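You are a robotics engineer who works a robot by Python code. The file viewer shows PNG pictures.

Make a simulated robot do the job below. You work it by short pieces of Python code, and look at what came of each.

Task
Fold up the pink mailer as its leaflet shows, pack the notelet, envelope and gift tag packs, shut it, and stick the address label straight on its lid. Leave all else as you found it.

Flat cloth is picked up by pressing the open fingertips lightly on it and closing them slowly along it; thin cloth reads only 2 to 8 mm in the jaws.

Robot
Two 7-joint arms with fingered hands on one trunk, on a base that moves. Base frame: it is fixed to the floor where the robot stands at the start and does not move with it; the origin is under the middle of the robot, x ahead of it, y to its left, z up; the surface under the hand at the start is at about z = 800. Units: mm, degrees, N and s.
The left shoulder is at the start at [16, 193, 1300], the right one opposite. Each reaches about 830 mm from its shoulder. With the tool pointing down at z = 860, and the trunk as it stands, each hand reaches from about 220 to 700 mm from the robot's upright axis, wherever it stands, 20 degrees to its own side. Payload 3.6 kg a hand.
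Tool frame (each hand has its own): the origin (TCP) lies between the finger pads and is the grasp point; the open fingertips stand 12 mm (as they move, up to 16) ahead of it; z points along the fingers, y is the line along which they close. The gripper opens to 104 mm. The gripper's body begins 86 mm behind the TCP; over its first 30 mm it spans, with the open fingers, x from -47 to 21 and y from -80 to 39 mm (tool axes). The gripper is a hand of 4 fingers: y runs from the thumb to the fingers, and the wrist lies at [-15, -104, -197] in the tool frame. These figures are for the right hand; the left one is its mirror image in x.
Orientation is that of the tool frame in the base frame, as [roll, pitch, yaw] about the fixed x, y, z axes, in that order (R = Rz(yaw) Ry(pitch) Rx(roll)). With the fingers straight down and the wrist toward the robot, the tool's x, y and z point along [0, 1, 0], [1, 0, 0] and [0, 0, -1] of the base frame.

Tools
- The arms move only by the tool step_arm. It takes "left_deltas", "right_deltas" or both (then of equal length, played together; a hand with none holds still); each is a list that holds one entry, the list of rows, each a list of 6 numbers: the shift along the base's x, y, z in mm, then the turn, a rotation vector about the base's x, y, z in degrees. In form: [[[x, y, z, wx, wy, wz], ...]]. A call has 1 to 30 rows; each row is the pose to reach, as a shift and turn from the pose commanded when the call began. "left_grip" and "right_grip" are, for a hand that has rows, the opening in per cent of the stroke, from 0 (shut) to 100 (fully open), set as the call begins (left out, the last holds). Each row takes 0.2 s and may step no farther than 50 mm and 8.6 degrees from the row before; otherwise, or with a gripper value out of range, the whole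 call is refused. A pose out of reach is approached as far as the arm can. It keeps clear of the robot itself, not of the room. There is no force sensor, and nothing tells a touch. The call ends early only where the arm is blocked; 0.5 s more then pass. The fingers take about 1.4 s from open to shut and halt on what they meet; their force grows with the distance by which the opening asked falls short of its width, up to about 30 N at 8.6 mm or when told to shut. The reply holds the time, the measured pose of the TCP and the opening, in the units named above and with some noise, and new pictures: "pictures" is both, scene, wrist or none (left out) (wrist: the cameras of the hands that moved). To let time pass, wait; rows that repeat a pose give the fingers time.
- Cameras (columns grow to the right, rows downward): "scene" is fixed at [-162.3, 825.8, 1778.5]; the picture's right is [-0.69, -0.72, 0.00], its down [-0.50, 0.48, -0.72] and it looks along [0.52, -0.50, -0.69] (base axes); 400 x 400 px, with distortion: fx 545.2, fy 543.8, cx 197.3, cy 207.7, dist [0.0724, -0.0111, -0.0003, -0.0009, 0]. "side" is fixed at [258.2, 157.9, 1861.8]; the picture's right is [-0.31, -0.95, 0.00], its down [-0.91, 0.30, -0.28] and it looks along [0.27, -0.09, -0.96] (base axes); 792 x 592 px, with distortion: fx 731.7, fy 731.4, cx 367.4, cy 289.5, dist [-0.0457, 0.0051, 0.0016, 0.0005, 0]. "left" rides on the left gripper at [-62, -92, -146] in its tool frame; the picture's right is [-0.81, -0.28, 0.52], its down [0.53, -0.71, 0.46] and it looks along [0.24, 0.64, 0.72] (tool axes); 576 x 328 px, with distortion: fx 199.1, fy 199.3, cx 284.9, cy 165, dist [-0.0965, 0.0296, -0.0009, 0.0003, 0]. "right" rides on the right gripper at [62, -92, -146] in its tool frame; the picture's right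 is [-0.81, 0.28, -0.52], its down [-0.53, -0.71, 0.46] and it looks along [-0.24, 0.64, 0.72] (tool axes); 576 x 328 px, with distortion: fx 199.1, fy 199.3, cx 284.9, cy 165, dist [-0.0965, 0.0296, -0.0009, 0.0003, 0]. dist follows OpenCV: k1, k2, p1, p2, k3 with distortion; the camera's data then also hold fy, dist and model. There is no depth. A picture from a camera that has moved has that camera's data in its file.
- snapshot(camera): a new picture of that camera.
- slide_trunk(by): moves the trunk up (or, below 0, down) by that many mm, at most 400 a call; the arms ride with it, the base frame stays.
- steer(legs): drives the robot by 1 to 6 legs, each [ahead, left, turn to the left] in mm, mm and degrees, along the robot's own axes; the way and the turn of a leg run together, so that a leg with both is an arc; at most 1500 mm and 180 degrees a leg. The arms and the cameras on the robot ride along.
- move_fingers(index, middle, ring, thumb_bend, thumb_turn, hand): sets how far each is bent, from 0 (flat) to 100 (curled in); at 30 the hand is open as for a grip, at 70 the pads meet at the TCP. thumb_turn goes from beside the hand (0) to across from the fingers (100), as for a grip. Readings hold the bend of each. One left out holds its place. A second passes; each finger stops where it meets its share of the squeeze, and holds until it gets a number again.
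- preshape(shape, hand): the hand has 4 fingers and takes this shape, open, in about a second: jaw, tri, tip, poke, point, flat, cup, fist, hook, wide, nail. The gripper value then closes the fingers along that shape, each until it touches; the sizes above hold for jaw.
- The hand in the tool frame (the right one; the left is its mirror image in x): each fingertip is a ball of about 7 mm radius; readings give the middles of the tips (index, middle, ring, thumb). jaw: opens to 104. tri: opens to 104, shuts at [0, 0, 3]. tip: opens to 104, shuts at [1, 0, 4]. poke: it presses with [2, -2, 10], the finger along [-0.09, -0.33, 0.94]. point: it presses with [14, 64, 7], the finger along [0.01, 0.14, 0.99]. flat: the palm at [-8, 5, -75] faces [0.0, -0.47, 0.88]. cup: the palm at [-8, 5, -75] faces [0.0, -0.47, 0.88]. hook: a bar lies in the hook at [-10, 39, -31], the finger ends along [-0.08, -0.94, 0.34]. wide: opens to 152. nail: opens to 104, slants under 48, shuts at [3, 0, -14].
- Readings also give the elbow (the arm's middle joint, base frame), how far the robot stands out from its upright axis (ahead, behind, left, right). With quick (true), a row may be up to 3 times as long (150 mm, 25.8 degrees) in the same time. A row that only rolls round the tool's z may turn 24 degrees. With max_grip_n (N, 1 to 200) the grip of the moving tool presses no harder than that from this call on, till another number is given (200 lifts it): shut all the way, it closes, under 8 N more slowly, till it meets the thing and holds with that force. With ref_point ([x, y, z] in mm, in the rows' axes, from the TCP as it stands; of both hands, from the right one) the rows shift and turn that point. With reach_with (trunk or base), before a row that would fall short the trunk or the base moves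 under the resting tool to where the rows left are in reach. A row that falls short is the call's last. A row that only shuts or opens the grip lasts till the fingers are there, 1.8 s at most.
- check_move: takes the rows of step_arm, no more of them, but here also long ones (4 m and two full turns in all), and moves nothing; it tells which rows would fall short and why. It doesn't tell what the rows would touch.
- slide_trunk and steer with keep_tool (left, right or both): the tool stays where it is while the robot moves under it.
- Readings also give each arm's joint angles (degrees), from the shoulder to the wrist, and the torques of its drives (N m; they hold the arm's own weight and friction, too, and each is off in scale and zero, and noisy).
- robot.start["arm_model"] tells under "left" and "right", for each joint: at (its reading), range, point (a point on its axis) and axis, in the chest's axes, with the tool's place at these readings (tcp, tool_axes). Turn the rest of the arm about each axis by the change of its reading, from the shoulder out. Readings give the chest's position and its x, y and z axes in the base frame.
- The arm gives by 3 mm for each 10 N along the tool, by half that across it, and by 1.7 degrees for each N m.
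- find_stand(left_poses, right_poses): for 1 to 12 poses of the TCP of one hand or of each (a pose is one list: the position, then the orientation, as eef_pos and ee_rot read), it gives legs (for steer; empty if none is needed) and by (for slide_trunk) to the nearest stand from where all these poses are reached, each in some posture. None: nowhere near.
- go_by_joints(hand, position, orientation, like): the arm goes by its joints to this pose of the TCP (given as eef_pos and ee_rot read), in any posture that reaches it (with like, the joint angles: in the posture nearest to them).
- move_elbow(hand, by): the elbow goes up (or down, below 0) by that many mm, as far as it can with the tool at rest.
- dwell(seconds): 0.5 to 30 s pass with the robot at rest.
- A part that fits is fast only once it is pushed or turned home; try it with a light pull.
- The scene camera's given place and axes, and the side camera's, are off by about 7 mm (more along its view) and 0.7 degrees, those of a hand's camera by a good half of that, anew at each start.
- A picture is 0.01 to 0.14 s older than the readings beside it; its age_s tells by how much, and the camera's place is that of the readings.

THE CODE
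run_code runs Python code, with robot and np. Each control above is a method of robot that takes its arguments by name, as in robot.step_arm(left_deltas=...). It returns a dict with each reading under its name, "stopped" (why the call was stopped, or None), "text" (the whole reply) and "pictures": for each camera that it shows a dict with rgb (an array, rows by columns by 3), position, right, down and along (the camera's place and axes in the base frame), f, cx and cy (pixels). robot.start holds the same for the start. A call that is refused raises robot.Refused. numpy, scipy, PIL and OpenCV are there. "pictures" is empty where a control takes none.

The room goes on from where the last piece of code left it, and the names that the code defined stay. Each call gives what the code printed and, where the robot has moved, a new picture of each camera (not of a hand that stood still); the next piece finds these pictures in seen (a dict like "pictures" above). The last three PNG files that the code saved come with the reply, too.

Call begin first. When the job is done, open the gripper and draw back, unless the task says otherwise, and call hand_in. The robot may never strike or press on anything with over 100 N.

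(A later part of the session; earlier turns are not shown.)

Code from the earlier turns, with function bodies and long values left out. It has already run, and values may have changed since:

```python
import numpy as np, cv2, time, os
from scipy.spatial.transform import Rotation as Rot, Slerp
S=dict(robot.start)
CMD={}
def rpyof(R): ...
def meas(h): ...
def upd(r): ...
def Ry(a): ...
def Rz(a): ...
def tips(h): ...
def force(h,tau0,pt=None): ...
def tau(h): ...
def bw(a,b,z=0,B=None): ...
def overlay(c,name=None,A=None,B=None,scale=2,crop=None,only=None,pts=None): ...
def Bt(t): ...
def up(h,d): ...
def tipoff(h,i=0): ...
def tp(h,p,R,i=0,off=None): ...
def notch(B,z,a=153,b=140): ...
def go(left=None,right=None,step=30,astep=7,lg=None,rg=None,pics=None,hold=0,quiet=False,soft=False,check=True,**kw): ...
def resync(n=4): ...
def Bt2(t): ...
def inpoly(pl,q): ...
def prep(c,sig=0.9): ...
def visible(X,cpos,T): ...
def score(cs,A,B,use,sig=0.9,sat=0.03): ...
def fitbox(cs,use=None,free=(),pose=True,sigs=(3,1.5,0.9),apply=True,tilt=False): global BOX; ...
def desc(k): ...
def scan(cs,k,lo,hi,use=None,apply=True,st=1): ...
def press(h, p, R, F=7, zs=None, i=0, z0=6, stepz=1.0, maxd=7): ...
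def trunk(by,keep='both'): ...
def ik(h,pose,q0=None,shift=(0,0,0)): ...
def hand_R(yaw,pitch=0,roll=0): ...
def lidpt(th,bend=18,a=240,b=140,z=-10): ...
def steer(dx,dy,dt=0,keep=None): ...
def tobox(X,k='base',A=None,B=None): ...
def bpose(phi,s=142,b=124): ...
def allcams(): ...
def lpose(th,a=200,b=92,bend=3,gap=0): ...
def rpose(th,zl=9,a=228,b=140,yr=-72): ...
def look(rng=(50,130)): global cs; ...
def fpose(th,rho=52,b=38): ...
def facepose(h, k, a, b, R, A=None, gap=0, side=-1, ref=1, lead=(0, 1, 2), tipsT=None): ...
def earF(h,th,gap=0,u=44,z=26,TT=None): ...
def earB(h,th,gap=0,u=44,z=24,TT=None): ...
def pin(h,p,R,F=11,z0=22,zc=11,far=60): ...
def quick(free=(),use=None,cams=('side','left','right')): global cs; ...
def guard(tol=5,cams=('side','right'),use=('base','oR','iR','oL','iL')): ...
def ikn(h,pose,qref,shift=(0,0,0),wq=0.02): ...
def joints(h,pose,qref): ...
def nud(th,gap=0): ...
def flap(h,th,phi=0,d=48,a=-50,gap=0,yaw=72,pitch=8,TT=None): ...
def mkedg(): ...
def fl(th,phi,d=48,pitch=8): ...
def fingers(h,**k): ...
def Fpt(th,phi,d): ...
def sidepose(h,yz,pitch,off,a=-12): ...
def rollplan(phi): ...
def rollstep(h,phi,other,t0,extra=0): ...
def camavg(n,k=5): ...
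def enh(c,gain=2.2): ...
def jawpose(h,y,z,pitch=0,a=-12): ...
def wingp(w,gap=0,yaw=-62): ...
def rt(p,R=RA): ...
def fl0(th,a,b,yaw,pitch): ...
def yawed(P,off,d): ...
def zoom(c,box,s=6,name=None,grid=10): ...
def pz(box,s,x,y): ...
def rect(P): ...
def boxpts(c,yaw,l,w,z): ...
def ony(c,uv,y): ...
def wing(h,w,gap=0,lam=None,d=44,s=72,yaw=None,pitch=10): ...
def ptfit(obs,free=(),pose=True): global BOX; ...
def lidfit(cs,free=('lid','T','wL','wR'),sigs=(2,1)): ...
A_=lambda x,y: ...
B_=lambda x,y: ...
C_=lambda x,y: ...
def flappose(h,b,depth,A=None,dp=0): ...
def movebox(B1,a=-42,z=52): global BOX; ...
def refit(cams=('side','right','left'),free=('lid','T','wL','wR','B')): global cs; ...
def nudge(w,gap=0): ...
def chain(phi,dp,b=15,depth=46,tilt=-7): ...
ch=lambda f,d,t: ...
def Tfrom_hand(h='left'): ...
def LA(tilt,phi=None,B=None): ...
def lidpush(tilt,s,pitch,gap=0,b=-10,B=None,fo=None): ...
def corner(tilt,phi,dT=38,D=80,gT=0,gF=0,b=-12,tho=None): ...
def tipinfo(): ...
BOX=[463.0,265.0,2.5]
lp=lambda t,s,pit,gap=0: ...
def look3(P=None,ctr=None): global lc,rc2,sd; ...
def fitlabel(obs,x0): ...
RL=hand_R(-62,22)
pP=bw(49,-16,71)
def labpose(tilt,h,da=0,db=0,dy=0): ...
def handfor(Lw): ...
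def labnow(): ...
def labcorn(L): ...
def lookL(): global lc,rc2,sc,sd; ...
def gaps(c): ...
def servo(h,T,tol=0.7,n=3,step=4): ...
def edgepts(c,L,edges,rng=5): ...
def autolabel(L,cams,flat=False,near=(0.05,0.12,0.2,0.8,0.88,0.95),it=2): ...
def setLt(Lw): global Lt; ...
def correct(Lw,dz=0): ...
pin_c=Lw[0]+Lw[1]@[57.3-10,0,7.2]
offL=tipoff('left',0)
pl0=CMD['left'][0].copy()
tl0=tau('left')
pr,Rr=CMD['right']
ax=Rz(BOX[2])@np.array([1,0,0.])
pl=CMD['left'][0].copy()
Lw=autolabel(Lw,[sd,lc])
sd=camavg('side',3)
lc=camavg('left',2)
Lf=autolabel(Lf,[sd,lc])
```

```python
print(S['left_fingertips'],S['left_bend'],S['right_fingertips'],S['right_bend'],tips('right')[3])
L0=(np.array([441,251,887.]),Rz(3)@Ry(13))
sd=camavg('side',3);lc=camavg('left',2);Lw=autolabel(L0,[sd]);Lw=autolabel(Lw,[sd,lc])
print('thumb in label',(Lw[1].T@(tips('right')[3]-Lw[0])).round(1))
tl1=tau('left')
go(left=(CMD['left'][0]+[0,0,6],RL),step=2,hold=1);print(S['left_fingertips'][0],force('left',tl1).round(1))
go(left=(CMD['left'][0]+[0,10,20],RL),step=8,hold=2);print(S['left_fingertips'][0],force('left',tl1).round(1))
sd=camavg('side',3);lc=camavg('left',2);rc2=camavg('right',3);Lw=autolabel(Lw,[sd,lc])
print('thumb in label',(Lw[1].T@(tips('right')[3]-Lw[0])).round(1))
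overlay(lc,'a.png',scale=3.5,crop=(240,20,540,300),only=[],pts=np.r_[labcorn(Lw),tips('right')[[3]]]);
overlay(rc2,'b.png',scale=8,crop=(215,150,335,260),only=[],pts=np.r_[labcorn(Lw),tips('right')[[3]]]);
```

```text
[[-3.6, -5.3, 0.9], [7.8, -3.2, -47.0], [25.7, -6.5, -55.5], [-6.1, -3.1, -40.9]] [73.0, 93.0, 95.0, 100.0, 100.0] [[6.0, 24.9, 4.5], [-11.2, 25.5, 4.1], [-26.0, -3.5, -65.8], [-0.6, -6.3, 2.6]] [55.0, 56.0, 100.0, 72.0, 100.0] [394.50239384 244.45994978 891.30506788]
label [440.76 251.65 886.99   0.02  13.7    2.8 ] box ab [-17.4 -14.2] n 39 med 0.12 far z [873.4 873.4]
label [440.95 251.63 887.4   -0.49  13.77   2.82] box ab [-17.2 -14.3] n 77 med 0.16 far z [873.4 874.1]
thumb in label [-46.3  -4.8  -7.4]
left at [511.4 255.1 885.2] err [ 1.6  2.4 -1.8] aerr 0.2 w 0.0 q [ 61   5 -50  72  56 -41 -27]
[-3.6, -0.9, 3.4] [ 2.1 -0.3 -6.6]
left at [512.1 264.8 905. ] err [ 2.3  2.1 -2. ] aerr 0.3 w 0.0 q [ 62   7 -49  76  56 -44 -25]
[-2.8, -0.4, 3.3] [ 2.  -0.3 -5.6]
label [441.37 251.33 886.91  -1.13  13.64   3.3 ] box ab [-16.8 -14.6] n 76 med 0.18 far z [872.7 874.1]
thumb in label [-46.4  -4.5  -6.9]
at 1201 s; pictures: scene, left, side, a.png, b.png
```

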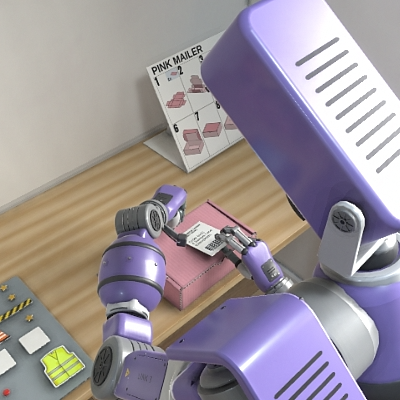

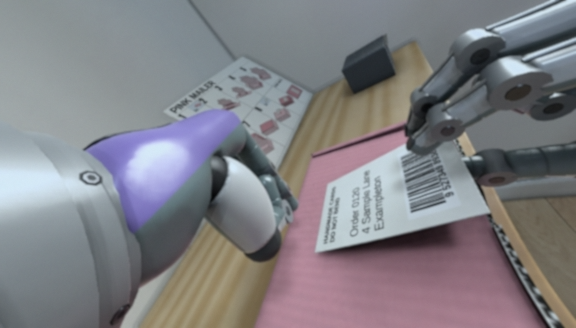

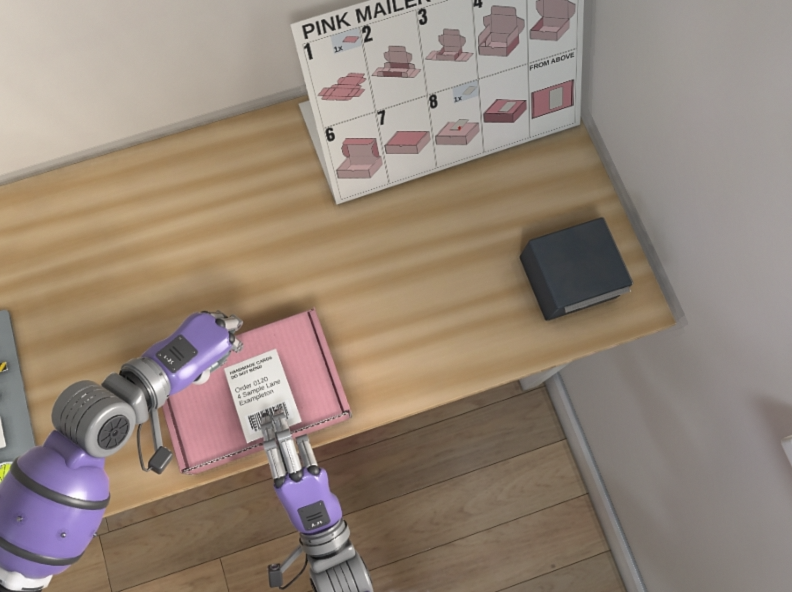

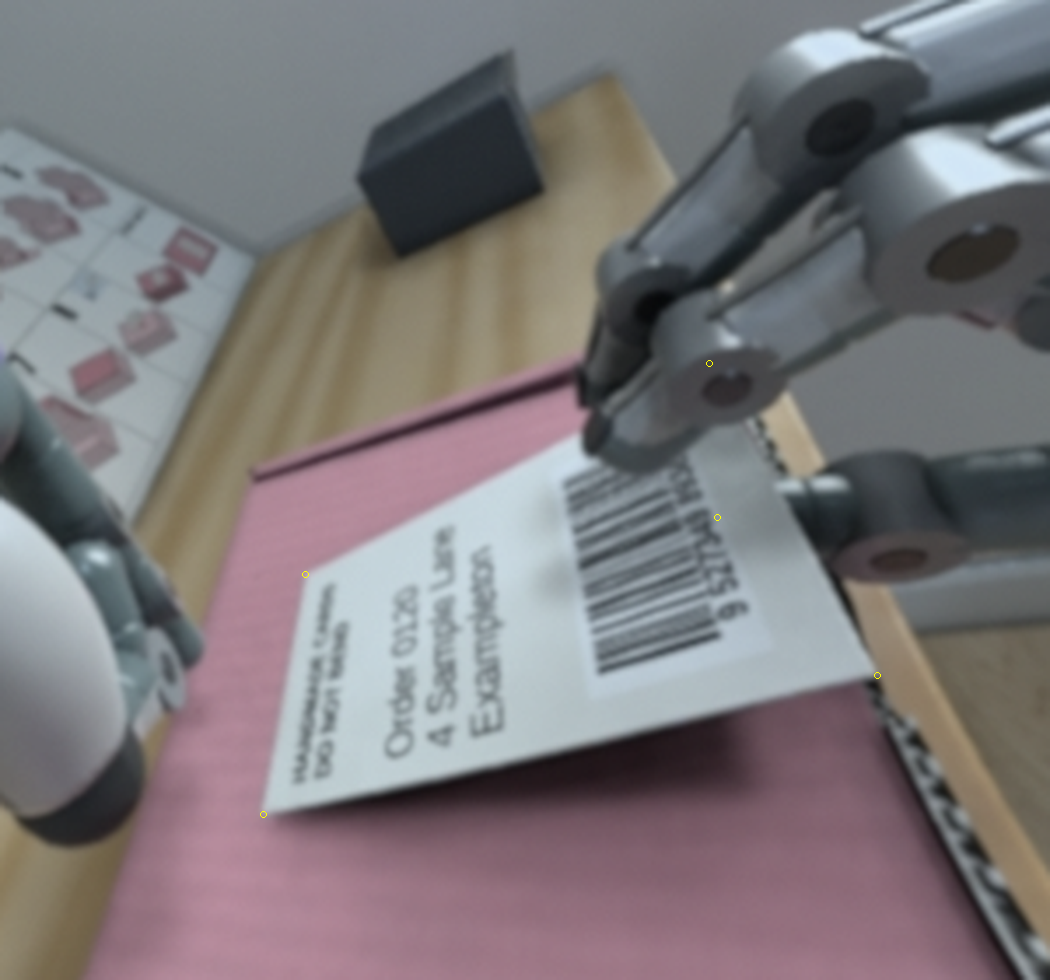

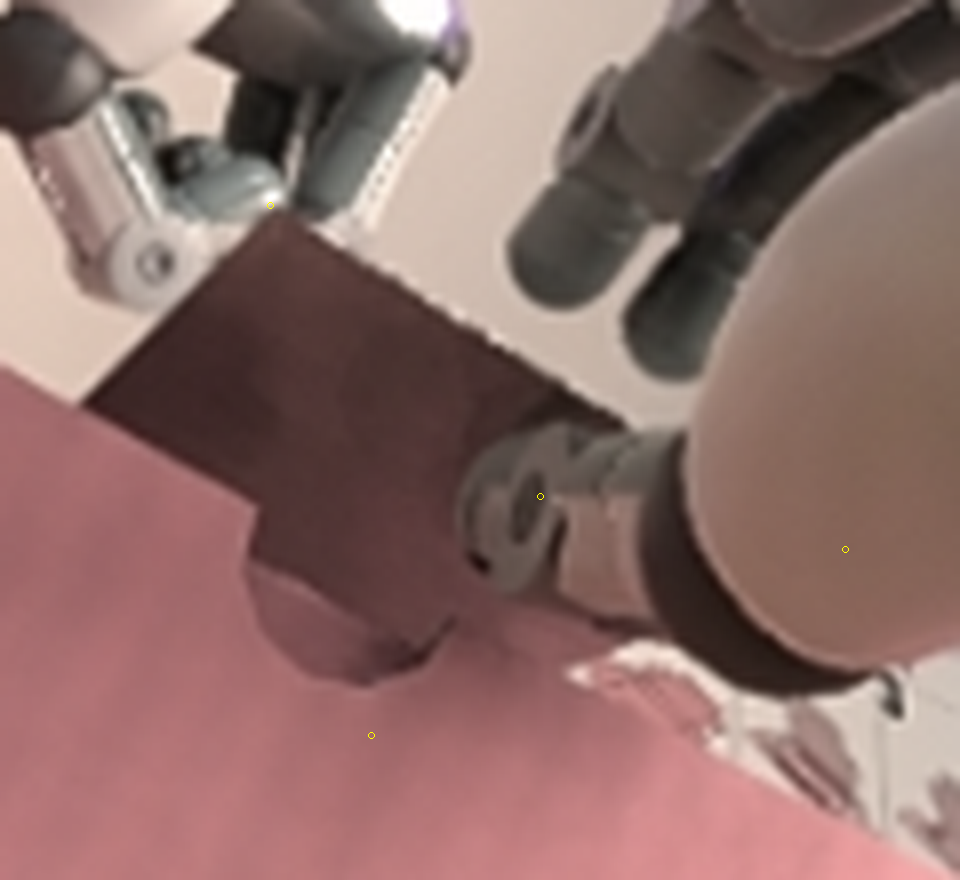

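```python
go(left=tp('left',pP+[10,75,7+45],RL,off=offL),hold=1)
fingers('right',index=74,middle=74);upd(robot.dwell(seconds=1.0))
print(S['right_bend'],S['right_fingertips'])
sd=camavg('side',3);lc=camavg('left',2);Lw=autolabel(Lw,[sd,lc])
print('thumb in label',(Lw[1].T@(tips('right')[3]-Lw[0])).round(1))
overlay(lc,'a.png',scale=3.5,crop=(240,20,540,300),only=[],pts=np.r_[labcorn(Lw),tips('right')[[3]]]);
```

```text
left at [520.8 330.9 926.3] err [ 2.6  0.6 -3. ] aerr 0.2 w 0.0 q [ 62  16 -45  82  64 -48 -28]
[72.0, 73.0, 100.0, 70.0, 100.0] [[6.0, 2.5, -0.1], [-11.0, 1.0, -2.0], [-26.0, -3.5, -65.8], [0.2, -9.5, 3.3]]
label [438.89 248.97 886.74  -0.43  14.49   0.72] box ab [-19.4 -16.9] n 68 med 0.5 far z [872.1 872.7]
thumb in label [-43.9  -3.5 -11.6]
at 1204 s; pictures: scene, right, left, side, a.png
```

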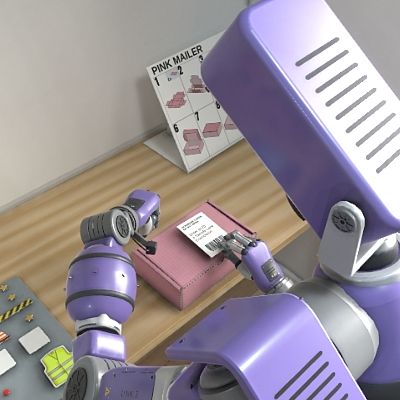

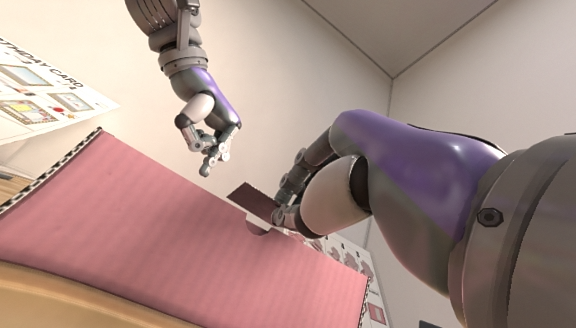

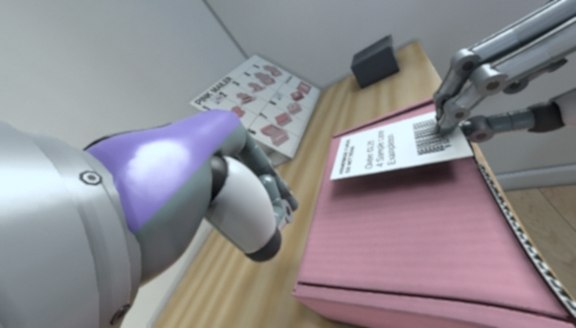

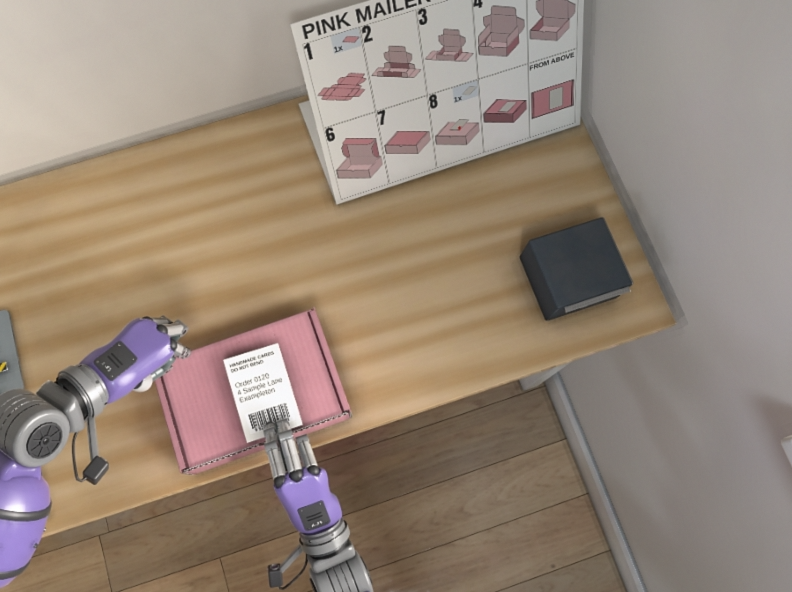

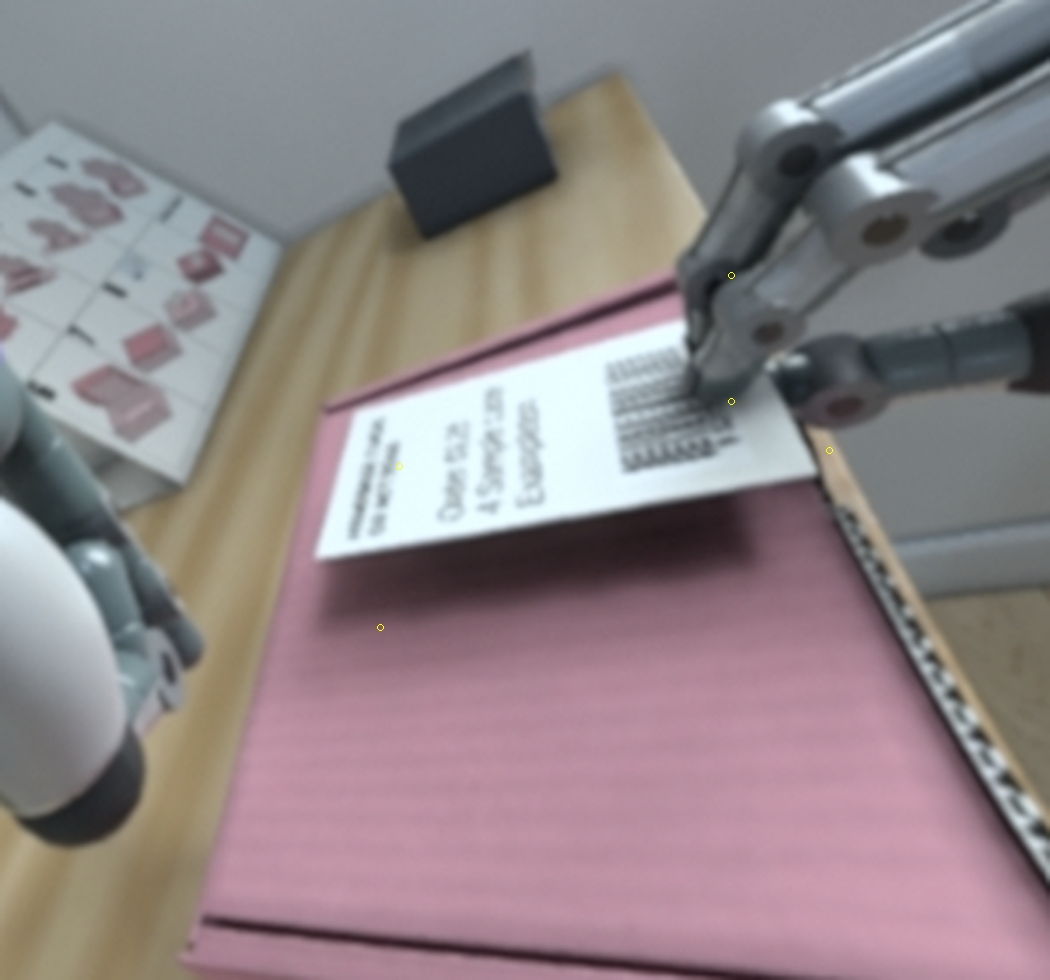

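```python
l2=lambda x,y:(240+x/3.5-.5,20+y/3.5-.5)
Lp,LR=fitlabel([(lc,0,l2(314,559)),(lc,1,l2(358,409)),(lc,3,l2(818,476)),(sd,0,(223.5,359.5)),(sd,1,(278,342.5)),(sd,2,(301,423)),(sd,3,(245.5,442))],[441,250,895,0,0,2])
Lw=autolabel((Lp,LR),[sd,lc])
print('thumb in label',(Lw[1].T@(tips('right')[3]-Lw[0])).round(1),'fingers',((tips('right')[:2]-Lw[0])@Lw[1]).round(1))
overlay(lc,'a.png',scale=3.5,crop=(240,20,540,300),only=[],pts=np.r_[labcorn(Lw),tips('right')[[3]]]);
overlay(sd,'c.png',scale=5,crop=(170,295,370,480),only=['lid'],pts=labcorn(Lw));
```

```text
label [442.3 248.4 898.5] rpy [ 1.4 -3.7 -0.9] res [ 0.3  0.4 -0.8  0.3 -0.2 -0.2 -0.6 -1.1 -0.1 -0.3  1.   2.2  0.3  0.1]
label [441.98 248.32 898.07   1.8   -4.6   -0.21] box ab [-16.3 -17.6] n 78 med 0.14 far z [903.9 901.5]
thumb in label [-49.2  -3.9  -7.5] fingers [[-49.3   2.1   4.8]
 [-51.1 -14.9   4.3]]
at 1204 s; pictures: a.png, c.png
```

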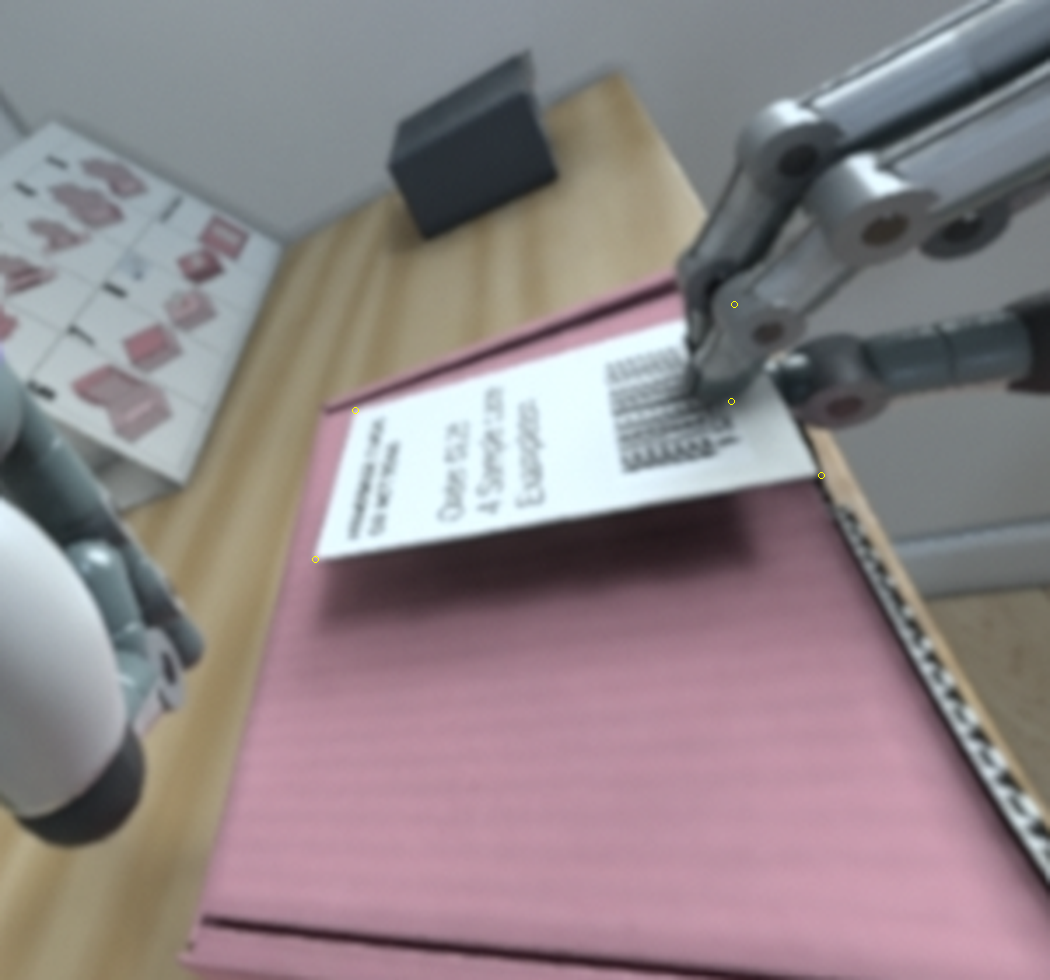

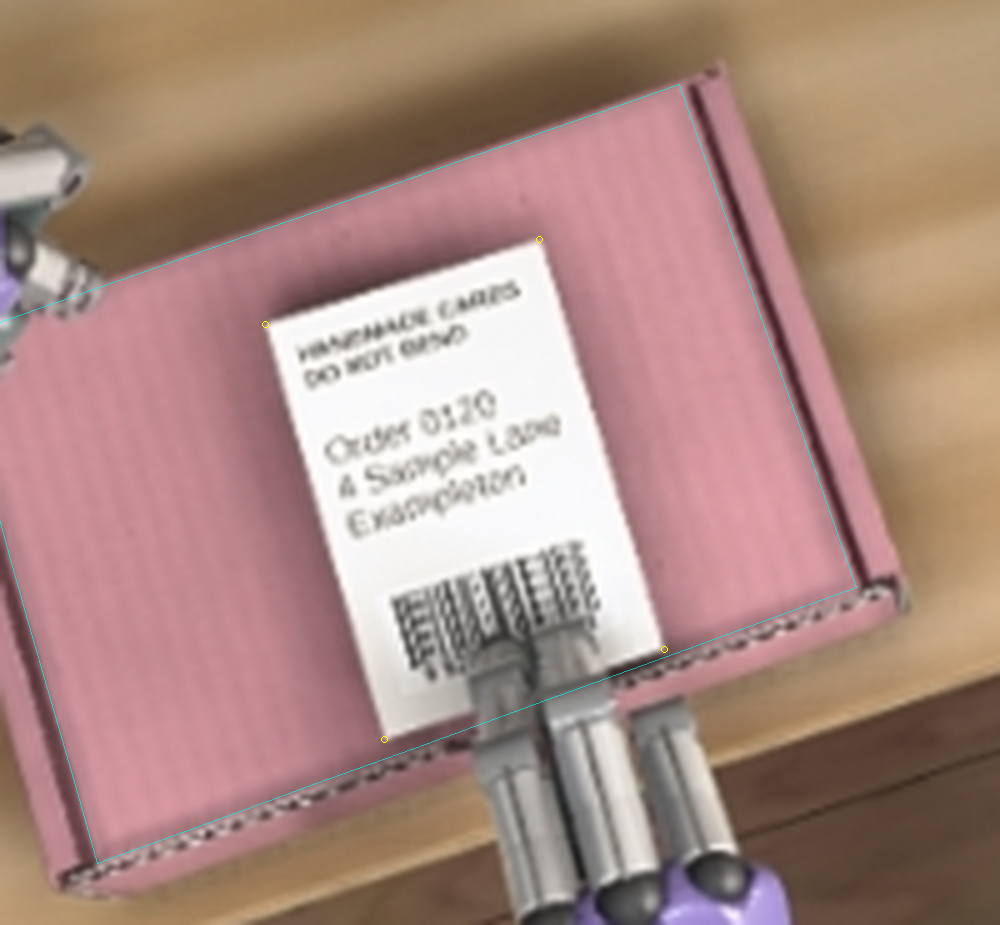

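```python
ph,Rh=meas('right');CMD['right']=(CMD['right'][0],CMD['right'][1])
Lt=(CMD['right'][1].T@(Lw[0]-ph),CMD['right'][1].T@Lw[1])
ZL=873.3
W=[handfor(labpose(0,30,da=0,dy=-0.1)),handfor(labpose(12,6,da=1.5,dy=-0.1))]
print([(w[0].round(1),rpyof(w[1])) for w in W])
go(right=W,step=5,astep=2,hold=3)
sd=camavg('side',3);lc=camavg('left',2);Lw=autolabel(labnow(),[sd,lc])
print('thumb in label',(Lw[1].T@(tips('right')[3]-Lw[0])).round(1),S['right_fingertips'])
overlay(lc,'a.png',scale=3.5,crop=(240,20,540,300),only=[],pts=np.r_[labcorn(Lw),tips('right')[[3]]]);
```

```text
[(array([410.2, 243.2, 905.8]), array([106.05635607,   1.38778645,  92.96689783])), (array([414.5, 243.3, 904. ]), array([118.05530707,   1.08331765,  93.22657881]))]
right at [414.1 242.8 904. ] err [-0.4 -0.5 -0. ] aerr 0.2 w 0.0 q [ -4   4  -4 112  11  12 -10]
label [460.1  248.72 888.66  -0.04  12.83   2.74] box ab [  1.8 -17.7] n 77 med 0.21 far z [875.9 876. ]
thumb in label [-47.7  -3.2  -6.2] [[5.8, 0.6, -0.2], [-10.9, -0.9, -2.3], [-26.0, -3.5, -65.8], [0.7, -10.3, 3.6]]
at 1207 s; pictures: scene, right, side, a.png
```

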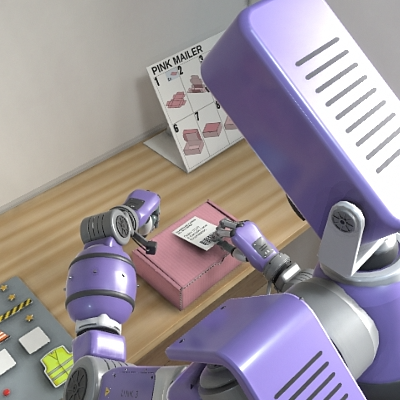

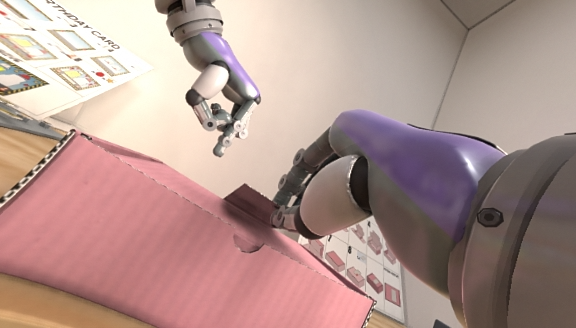

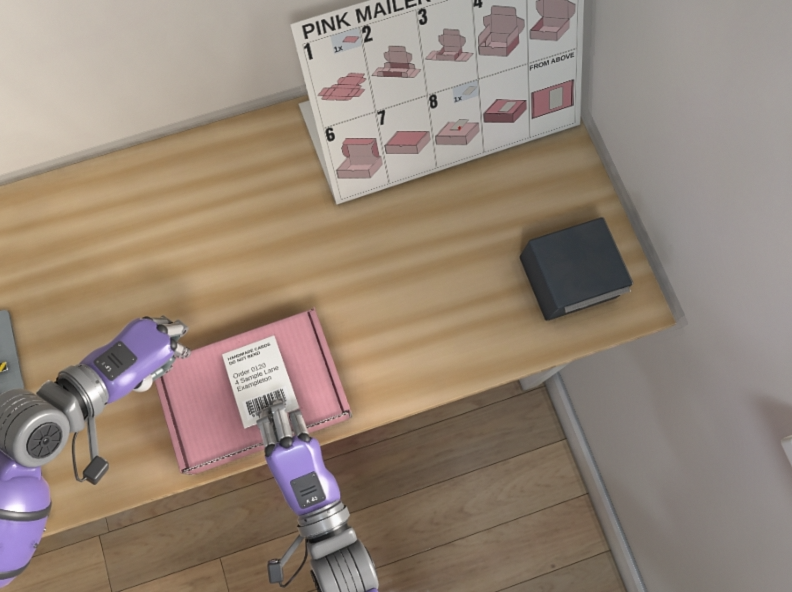

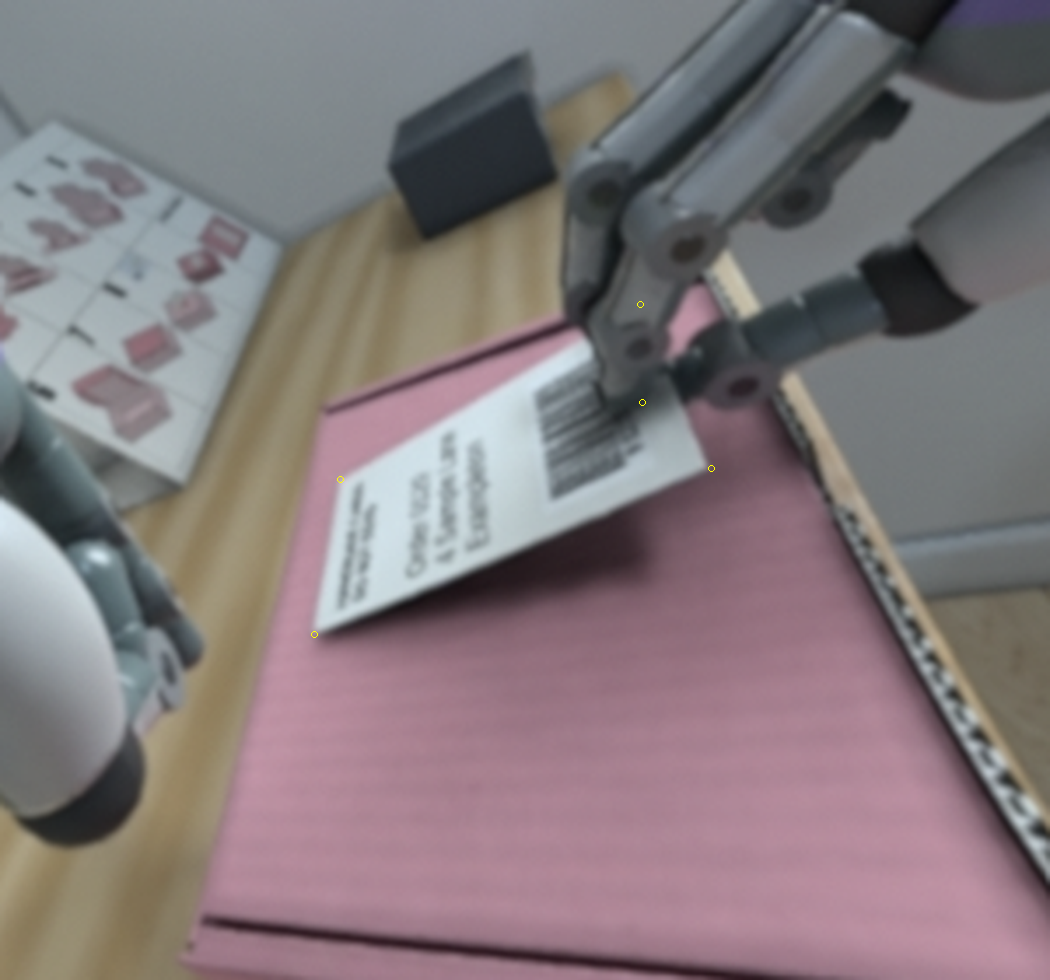

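```python
def correct(Lw,dz=0,fa=60.3):
    yaw=Rot.from_matrix(Lw[1]).as_euler('xyz',degrees=True)[2];Q=Rz(1.6-yaw)
    far=Lw[0]+Lw[1]@[57.3,0,0];T=bw(fa,-18,0);T[2]=far[2]+dz
    p,R=CMD['right'];go(right=(T+Q@(p-far),Q@R),step=1.5,astep=0.8,hold=3)
    return (T+Q@(Lw[0]-far),Q@Lw[1])
def mlab(L):
    global sd,lc
    sd=camavg('side',3);lc=camavg('left',2);L=autolabel(L,[sd,lc])
    print('  thumb in label',(L[1].T@(tips('right')[3]-L[0])).round(1),'left tip in label',(L[1].T@(tips('left')[0]-L[0])).round(1),'off',S['left_fingertips'][0]);return L
Lw=mlab(correct(Lw,-1))
go(right=(CMD['right'][0]+[0,0,-3],CMD['right'][1]),step=1,hold=2)
Lw=mlab((Lw[0]+[0,0,-2],Lw[1]))
RL2=hand_R(-72,42);offL=tipoff('left',0)
pin_c=Lw[0]+Lw[1]@[57.3-18,0,7.2];print(pin_c)
go(left=[tp('left',pin_c+[0,30,45],RL2,off=offL),tp('left',pin_c+[0,0,14],RL2,off=offL)],hold=2,step=15)
Lw=mlab(Lw)
overlay(lc,'a.png',scale=3.5,crop=(240,20,540,300),only=[],pts=np.r_[labcorn(Lw),tips('right')[[3]]]);
rc2=camavg('right',2);overlay(rc2,'b.png',scale=5,crop=(150,80,370,280),only=[],pts=np.r_[labcorn(Lw),tips('left')[[0]]]);
```

```text
right at [415.6 243.  902.5] err [-1.4 -1.2 -0.5] aerr 0.3 w 0.0 q [ -4   2  -3 111  10  12 -11]
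label [462.95 248.3  888.2    0.05  12.61   1.75] box ab [  4.7 -18.3] n 76 med 0.19 far z [875.7 875.7]
  thumb in label [-48.7  -3.4  -7.3] left tip in label [49.2 78.9 46.5] off [-2.8, -0.4, 3.3]
right at [417.4 243.7 900. ] err [ 0.4 -0.5 -0. ] aerr 0.3 w 0.0 q [ -4   2  -4 110  10  13 -11]
label [463.92 248.84 886.61   0.04  10.92   1.46] box ab [  5.7 -17.7] n 76 med 0.17 far z [875.8 875.7]
  thumb in label [-47.9  -3.5  -6.6] left tip in label [48.9 78.7 46.3] off [-2.8, -0.4, 3.3]
[503.86185344 249.85884584 886.24084916]
left at [506.3 253.5 901.8] err [ 0.4  1.  -1.2] aerr 0.1 w 0.0 q [ 55   3 -37  64  94 -42 -76]
label [463.68 248.99 885.78   0.44  11.19   1.51] box ab [  5.4 -17.6] n 73 med 0.12 far z [874.9 874.4]
  thumb in label [-47.9  -3.5  -6. ] left tip in label [37.2  0.9 20.9] off [-2.8, -0.4, 3.3]
at 1211 s; pictures: scene, right, left, side, a.png, b.png
```

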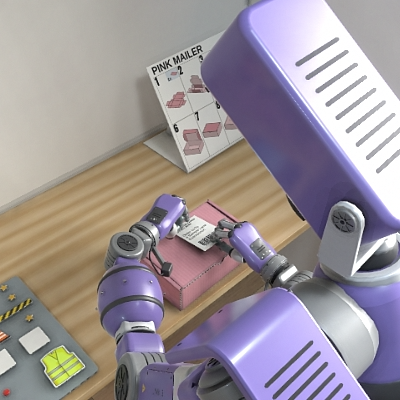

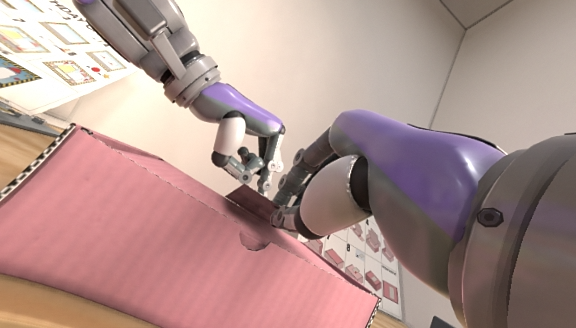

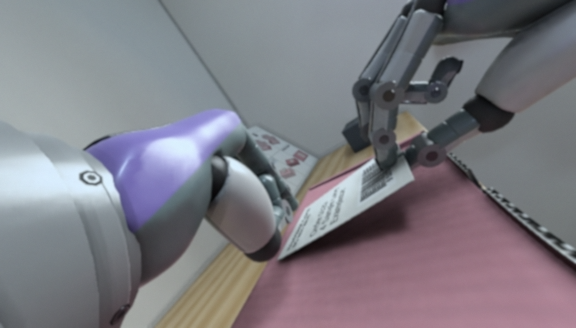

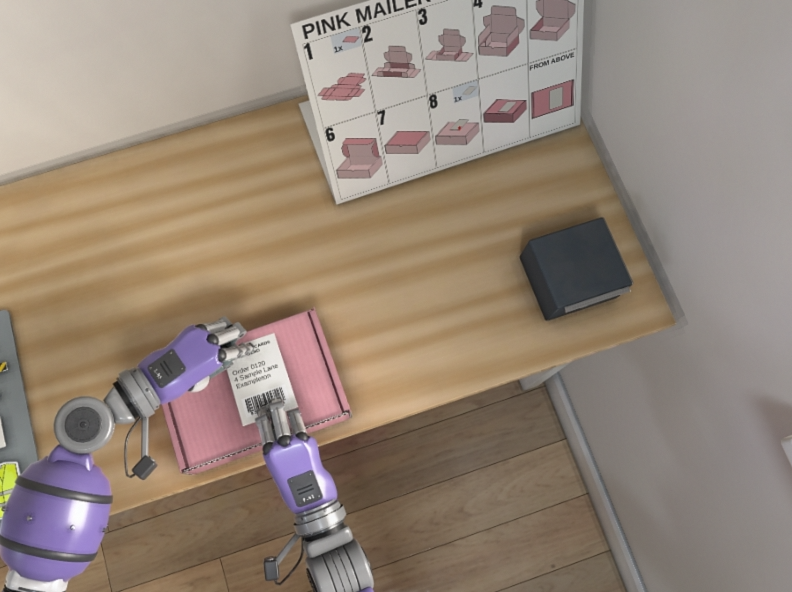

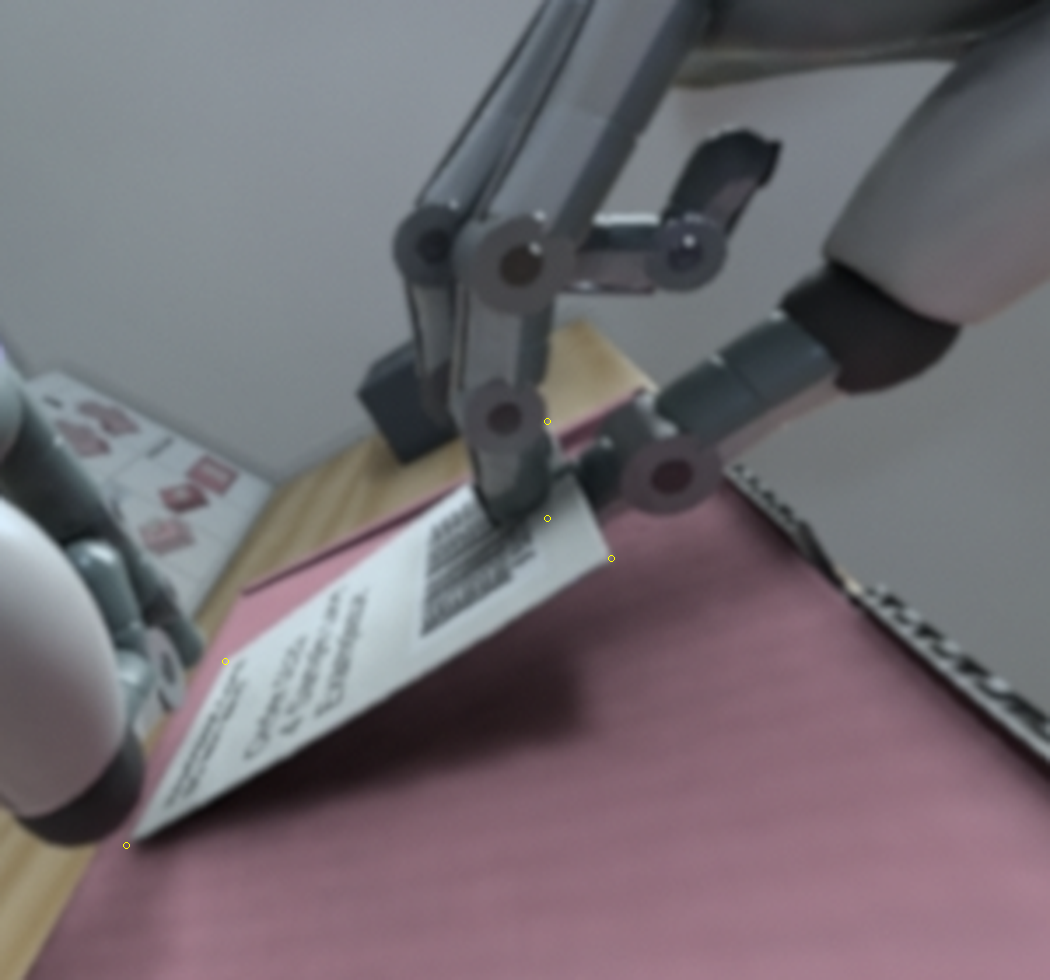

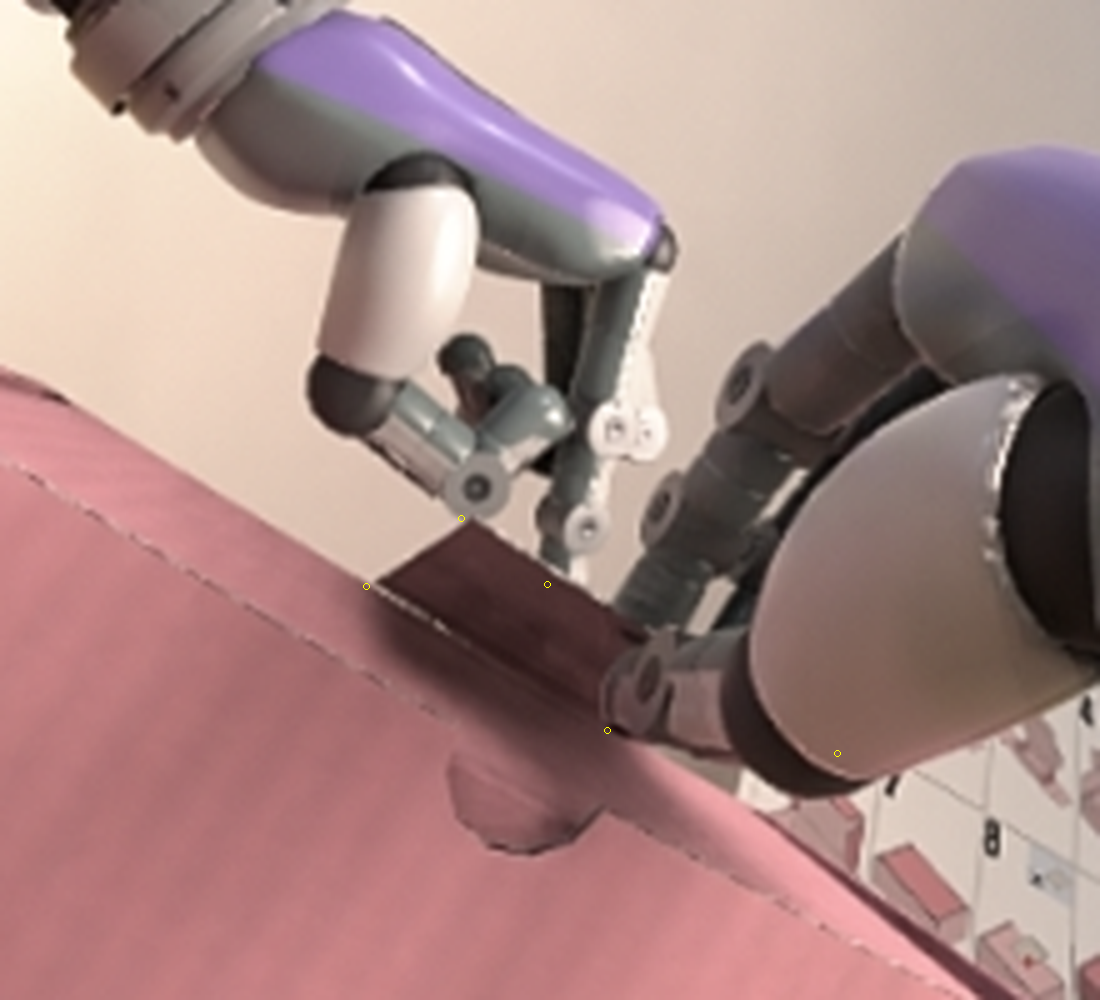

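```python
pl0=CMD['left'][0].copy()+[0.5,-1,0]
go(left=(pl0+[0,0,-10],RL2),hold=2,quiet=True,step=4);tl0=tau('left')
for d in [12,13.5,15,16,17]:
    go(left=(pl0+[0,0,-d],RL2),hold=1,quiet=True,check=False,step=2);f=force('left',tl0)
    print(d,(Lw[1].T@(tips('left')[0]-Lw[0])).round(1),f.round(1),S['left_fingertips'][0],(meas('left')[0]-CMD['left'][0]).round(1))
Lw=mlab(Lw)
```

```text
12 [40.9 -1.   9.7] [ 0.9 -1.1 -0.2] [-2.8, -0.4, 3.3] [ 1.4  0.2 -0.9]
13.5 [40.9 -0.9  8.7] [ 0.8 -1.5 -0.4] [-2.8, -0.4, 3.3] [ 1.2  0.3 -0.4]
15 [42.1  2.1  6.2] [ 0.9 -1.   0.2] [-2.8, -0.4, 3.3] [ 1.8  3.3 -1.6]
16 [41.2 -0.1  5.6] [ 1.2 -1.3 -0.2] [-2.8, -0.4, 3.3] [ 0.8  1.1 -1. ]
17 [44.2  0.2  5.1] [ 0.6 -1.8  1. ] [-2.0, -1.0, 3.2] [ 3.1  0.8 -0.8]
label [463.53 248.84 885.6   -1.    11.47   1.49] box ab [  5.3 -17.7] n 75 med 0.14 far z [873.6 874.9]
  thumb in label [-47.7  -3.5  -6.2] left tip in label [44.3  0.3  5.5] off [-2.0, -1.0, 3.2]
at 1215 s; pictures: scene, left, side
```

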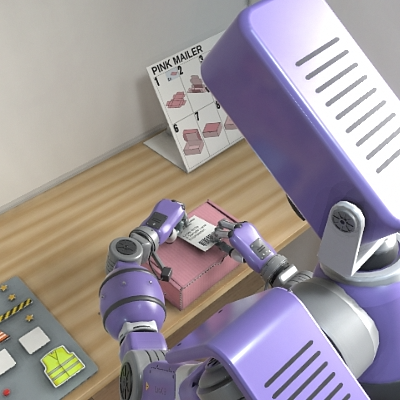

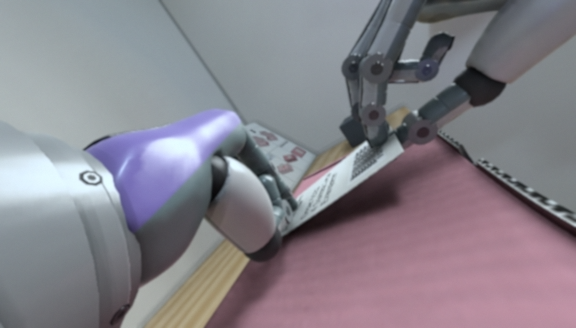

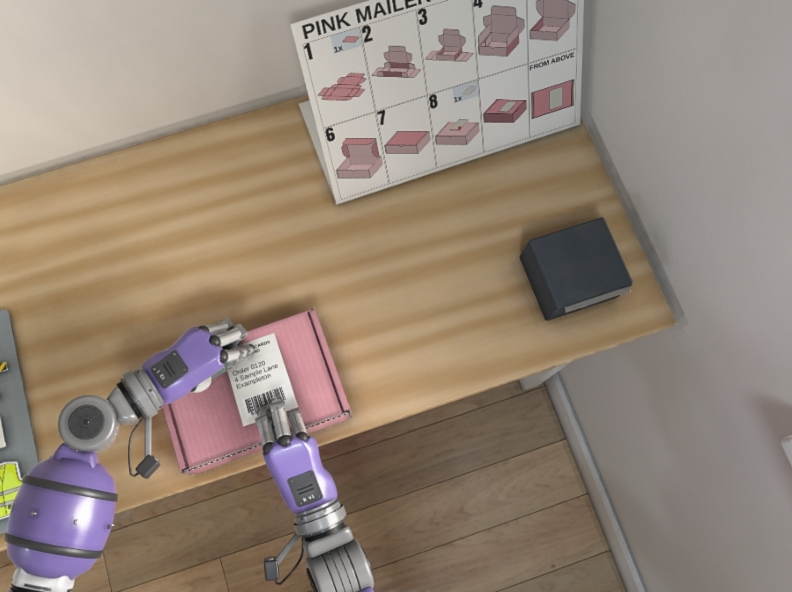

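```python
go(left=(pl0+[0,0,-18.5],RL2),hold=1,quiet=True,check=False,step=2);print(force('left',tl0).round(1))
fingers('right',index=56,middle=56);upd(robot.dwell(seconds=0.8))
print(S['right_bend'],S['right_fingertips'],force('left',tl0).round(1))
Lw=mlab(Lw)
pr,Rr=CMD['right'];dr=-(Lw[1]@[1,0,0]);dr[2]=0.05
go(right=(pr+5*dr,Rr),step=10,hold=2)
print(force('left',tl0).round(1));Lw=mlab(Lw)
overlay(lc,'a.png',scale=3.5,crop=(240,20,540,300),only=[],pts=np.r_[labcorn(Lw),tips('right')[[3]]]);
rc2=camavg('right',2);overlay(rc2,'b.png',scale=8,crop=(200,130,330,250),only=[],pts=np.r_[labcorn(Lw),tips('left')[[0]]]);
```

```text
[ 1.7 -1.8  0.9]
[62.0, 61.0, 100.0, 69.0, 100.0] [[6.2, 17.1, 2.0], [-12.0, 19.8, 2.4], [-26.0, -3.5, -65.8], [0.2, -11.9, 3.9]] [ 2.4 -2.6  1.7]
label [463.33 248.96 886.34  -0.97  11.85   1.48] box ab [  5.1 -17.6] n 73 med 0.15 far z [873.9 875.2]
  thumb in label [-47.6  -4.   -8.8] left tip in label [44.4 -1.2  5.5] off [-2.3, 1.5, 3.7]
right at [412.4 243.3 899.4] err [ 0.2 -0.8 -0.9] aerr 0.3 w 23.2 q [ -4   2  -4 111  10  13 -11]
[ 1.7 -2.9  2. ]
label [462.85 249.71 885.69  -1.04  11.27   1.14] box ab [  4.6 -16.8] n 73 med 0.15 far z [873.8 875.2]
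  thumb in label [-51.9  -5.3  -9.1] left tip in label [44.6  2.   5.9] off [-1.1, -1.4, 1.4]
at 1218 s; pictures: scene, right, side, a.png, b.png
```

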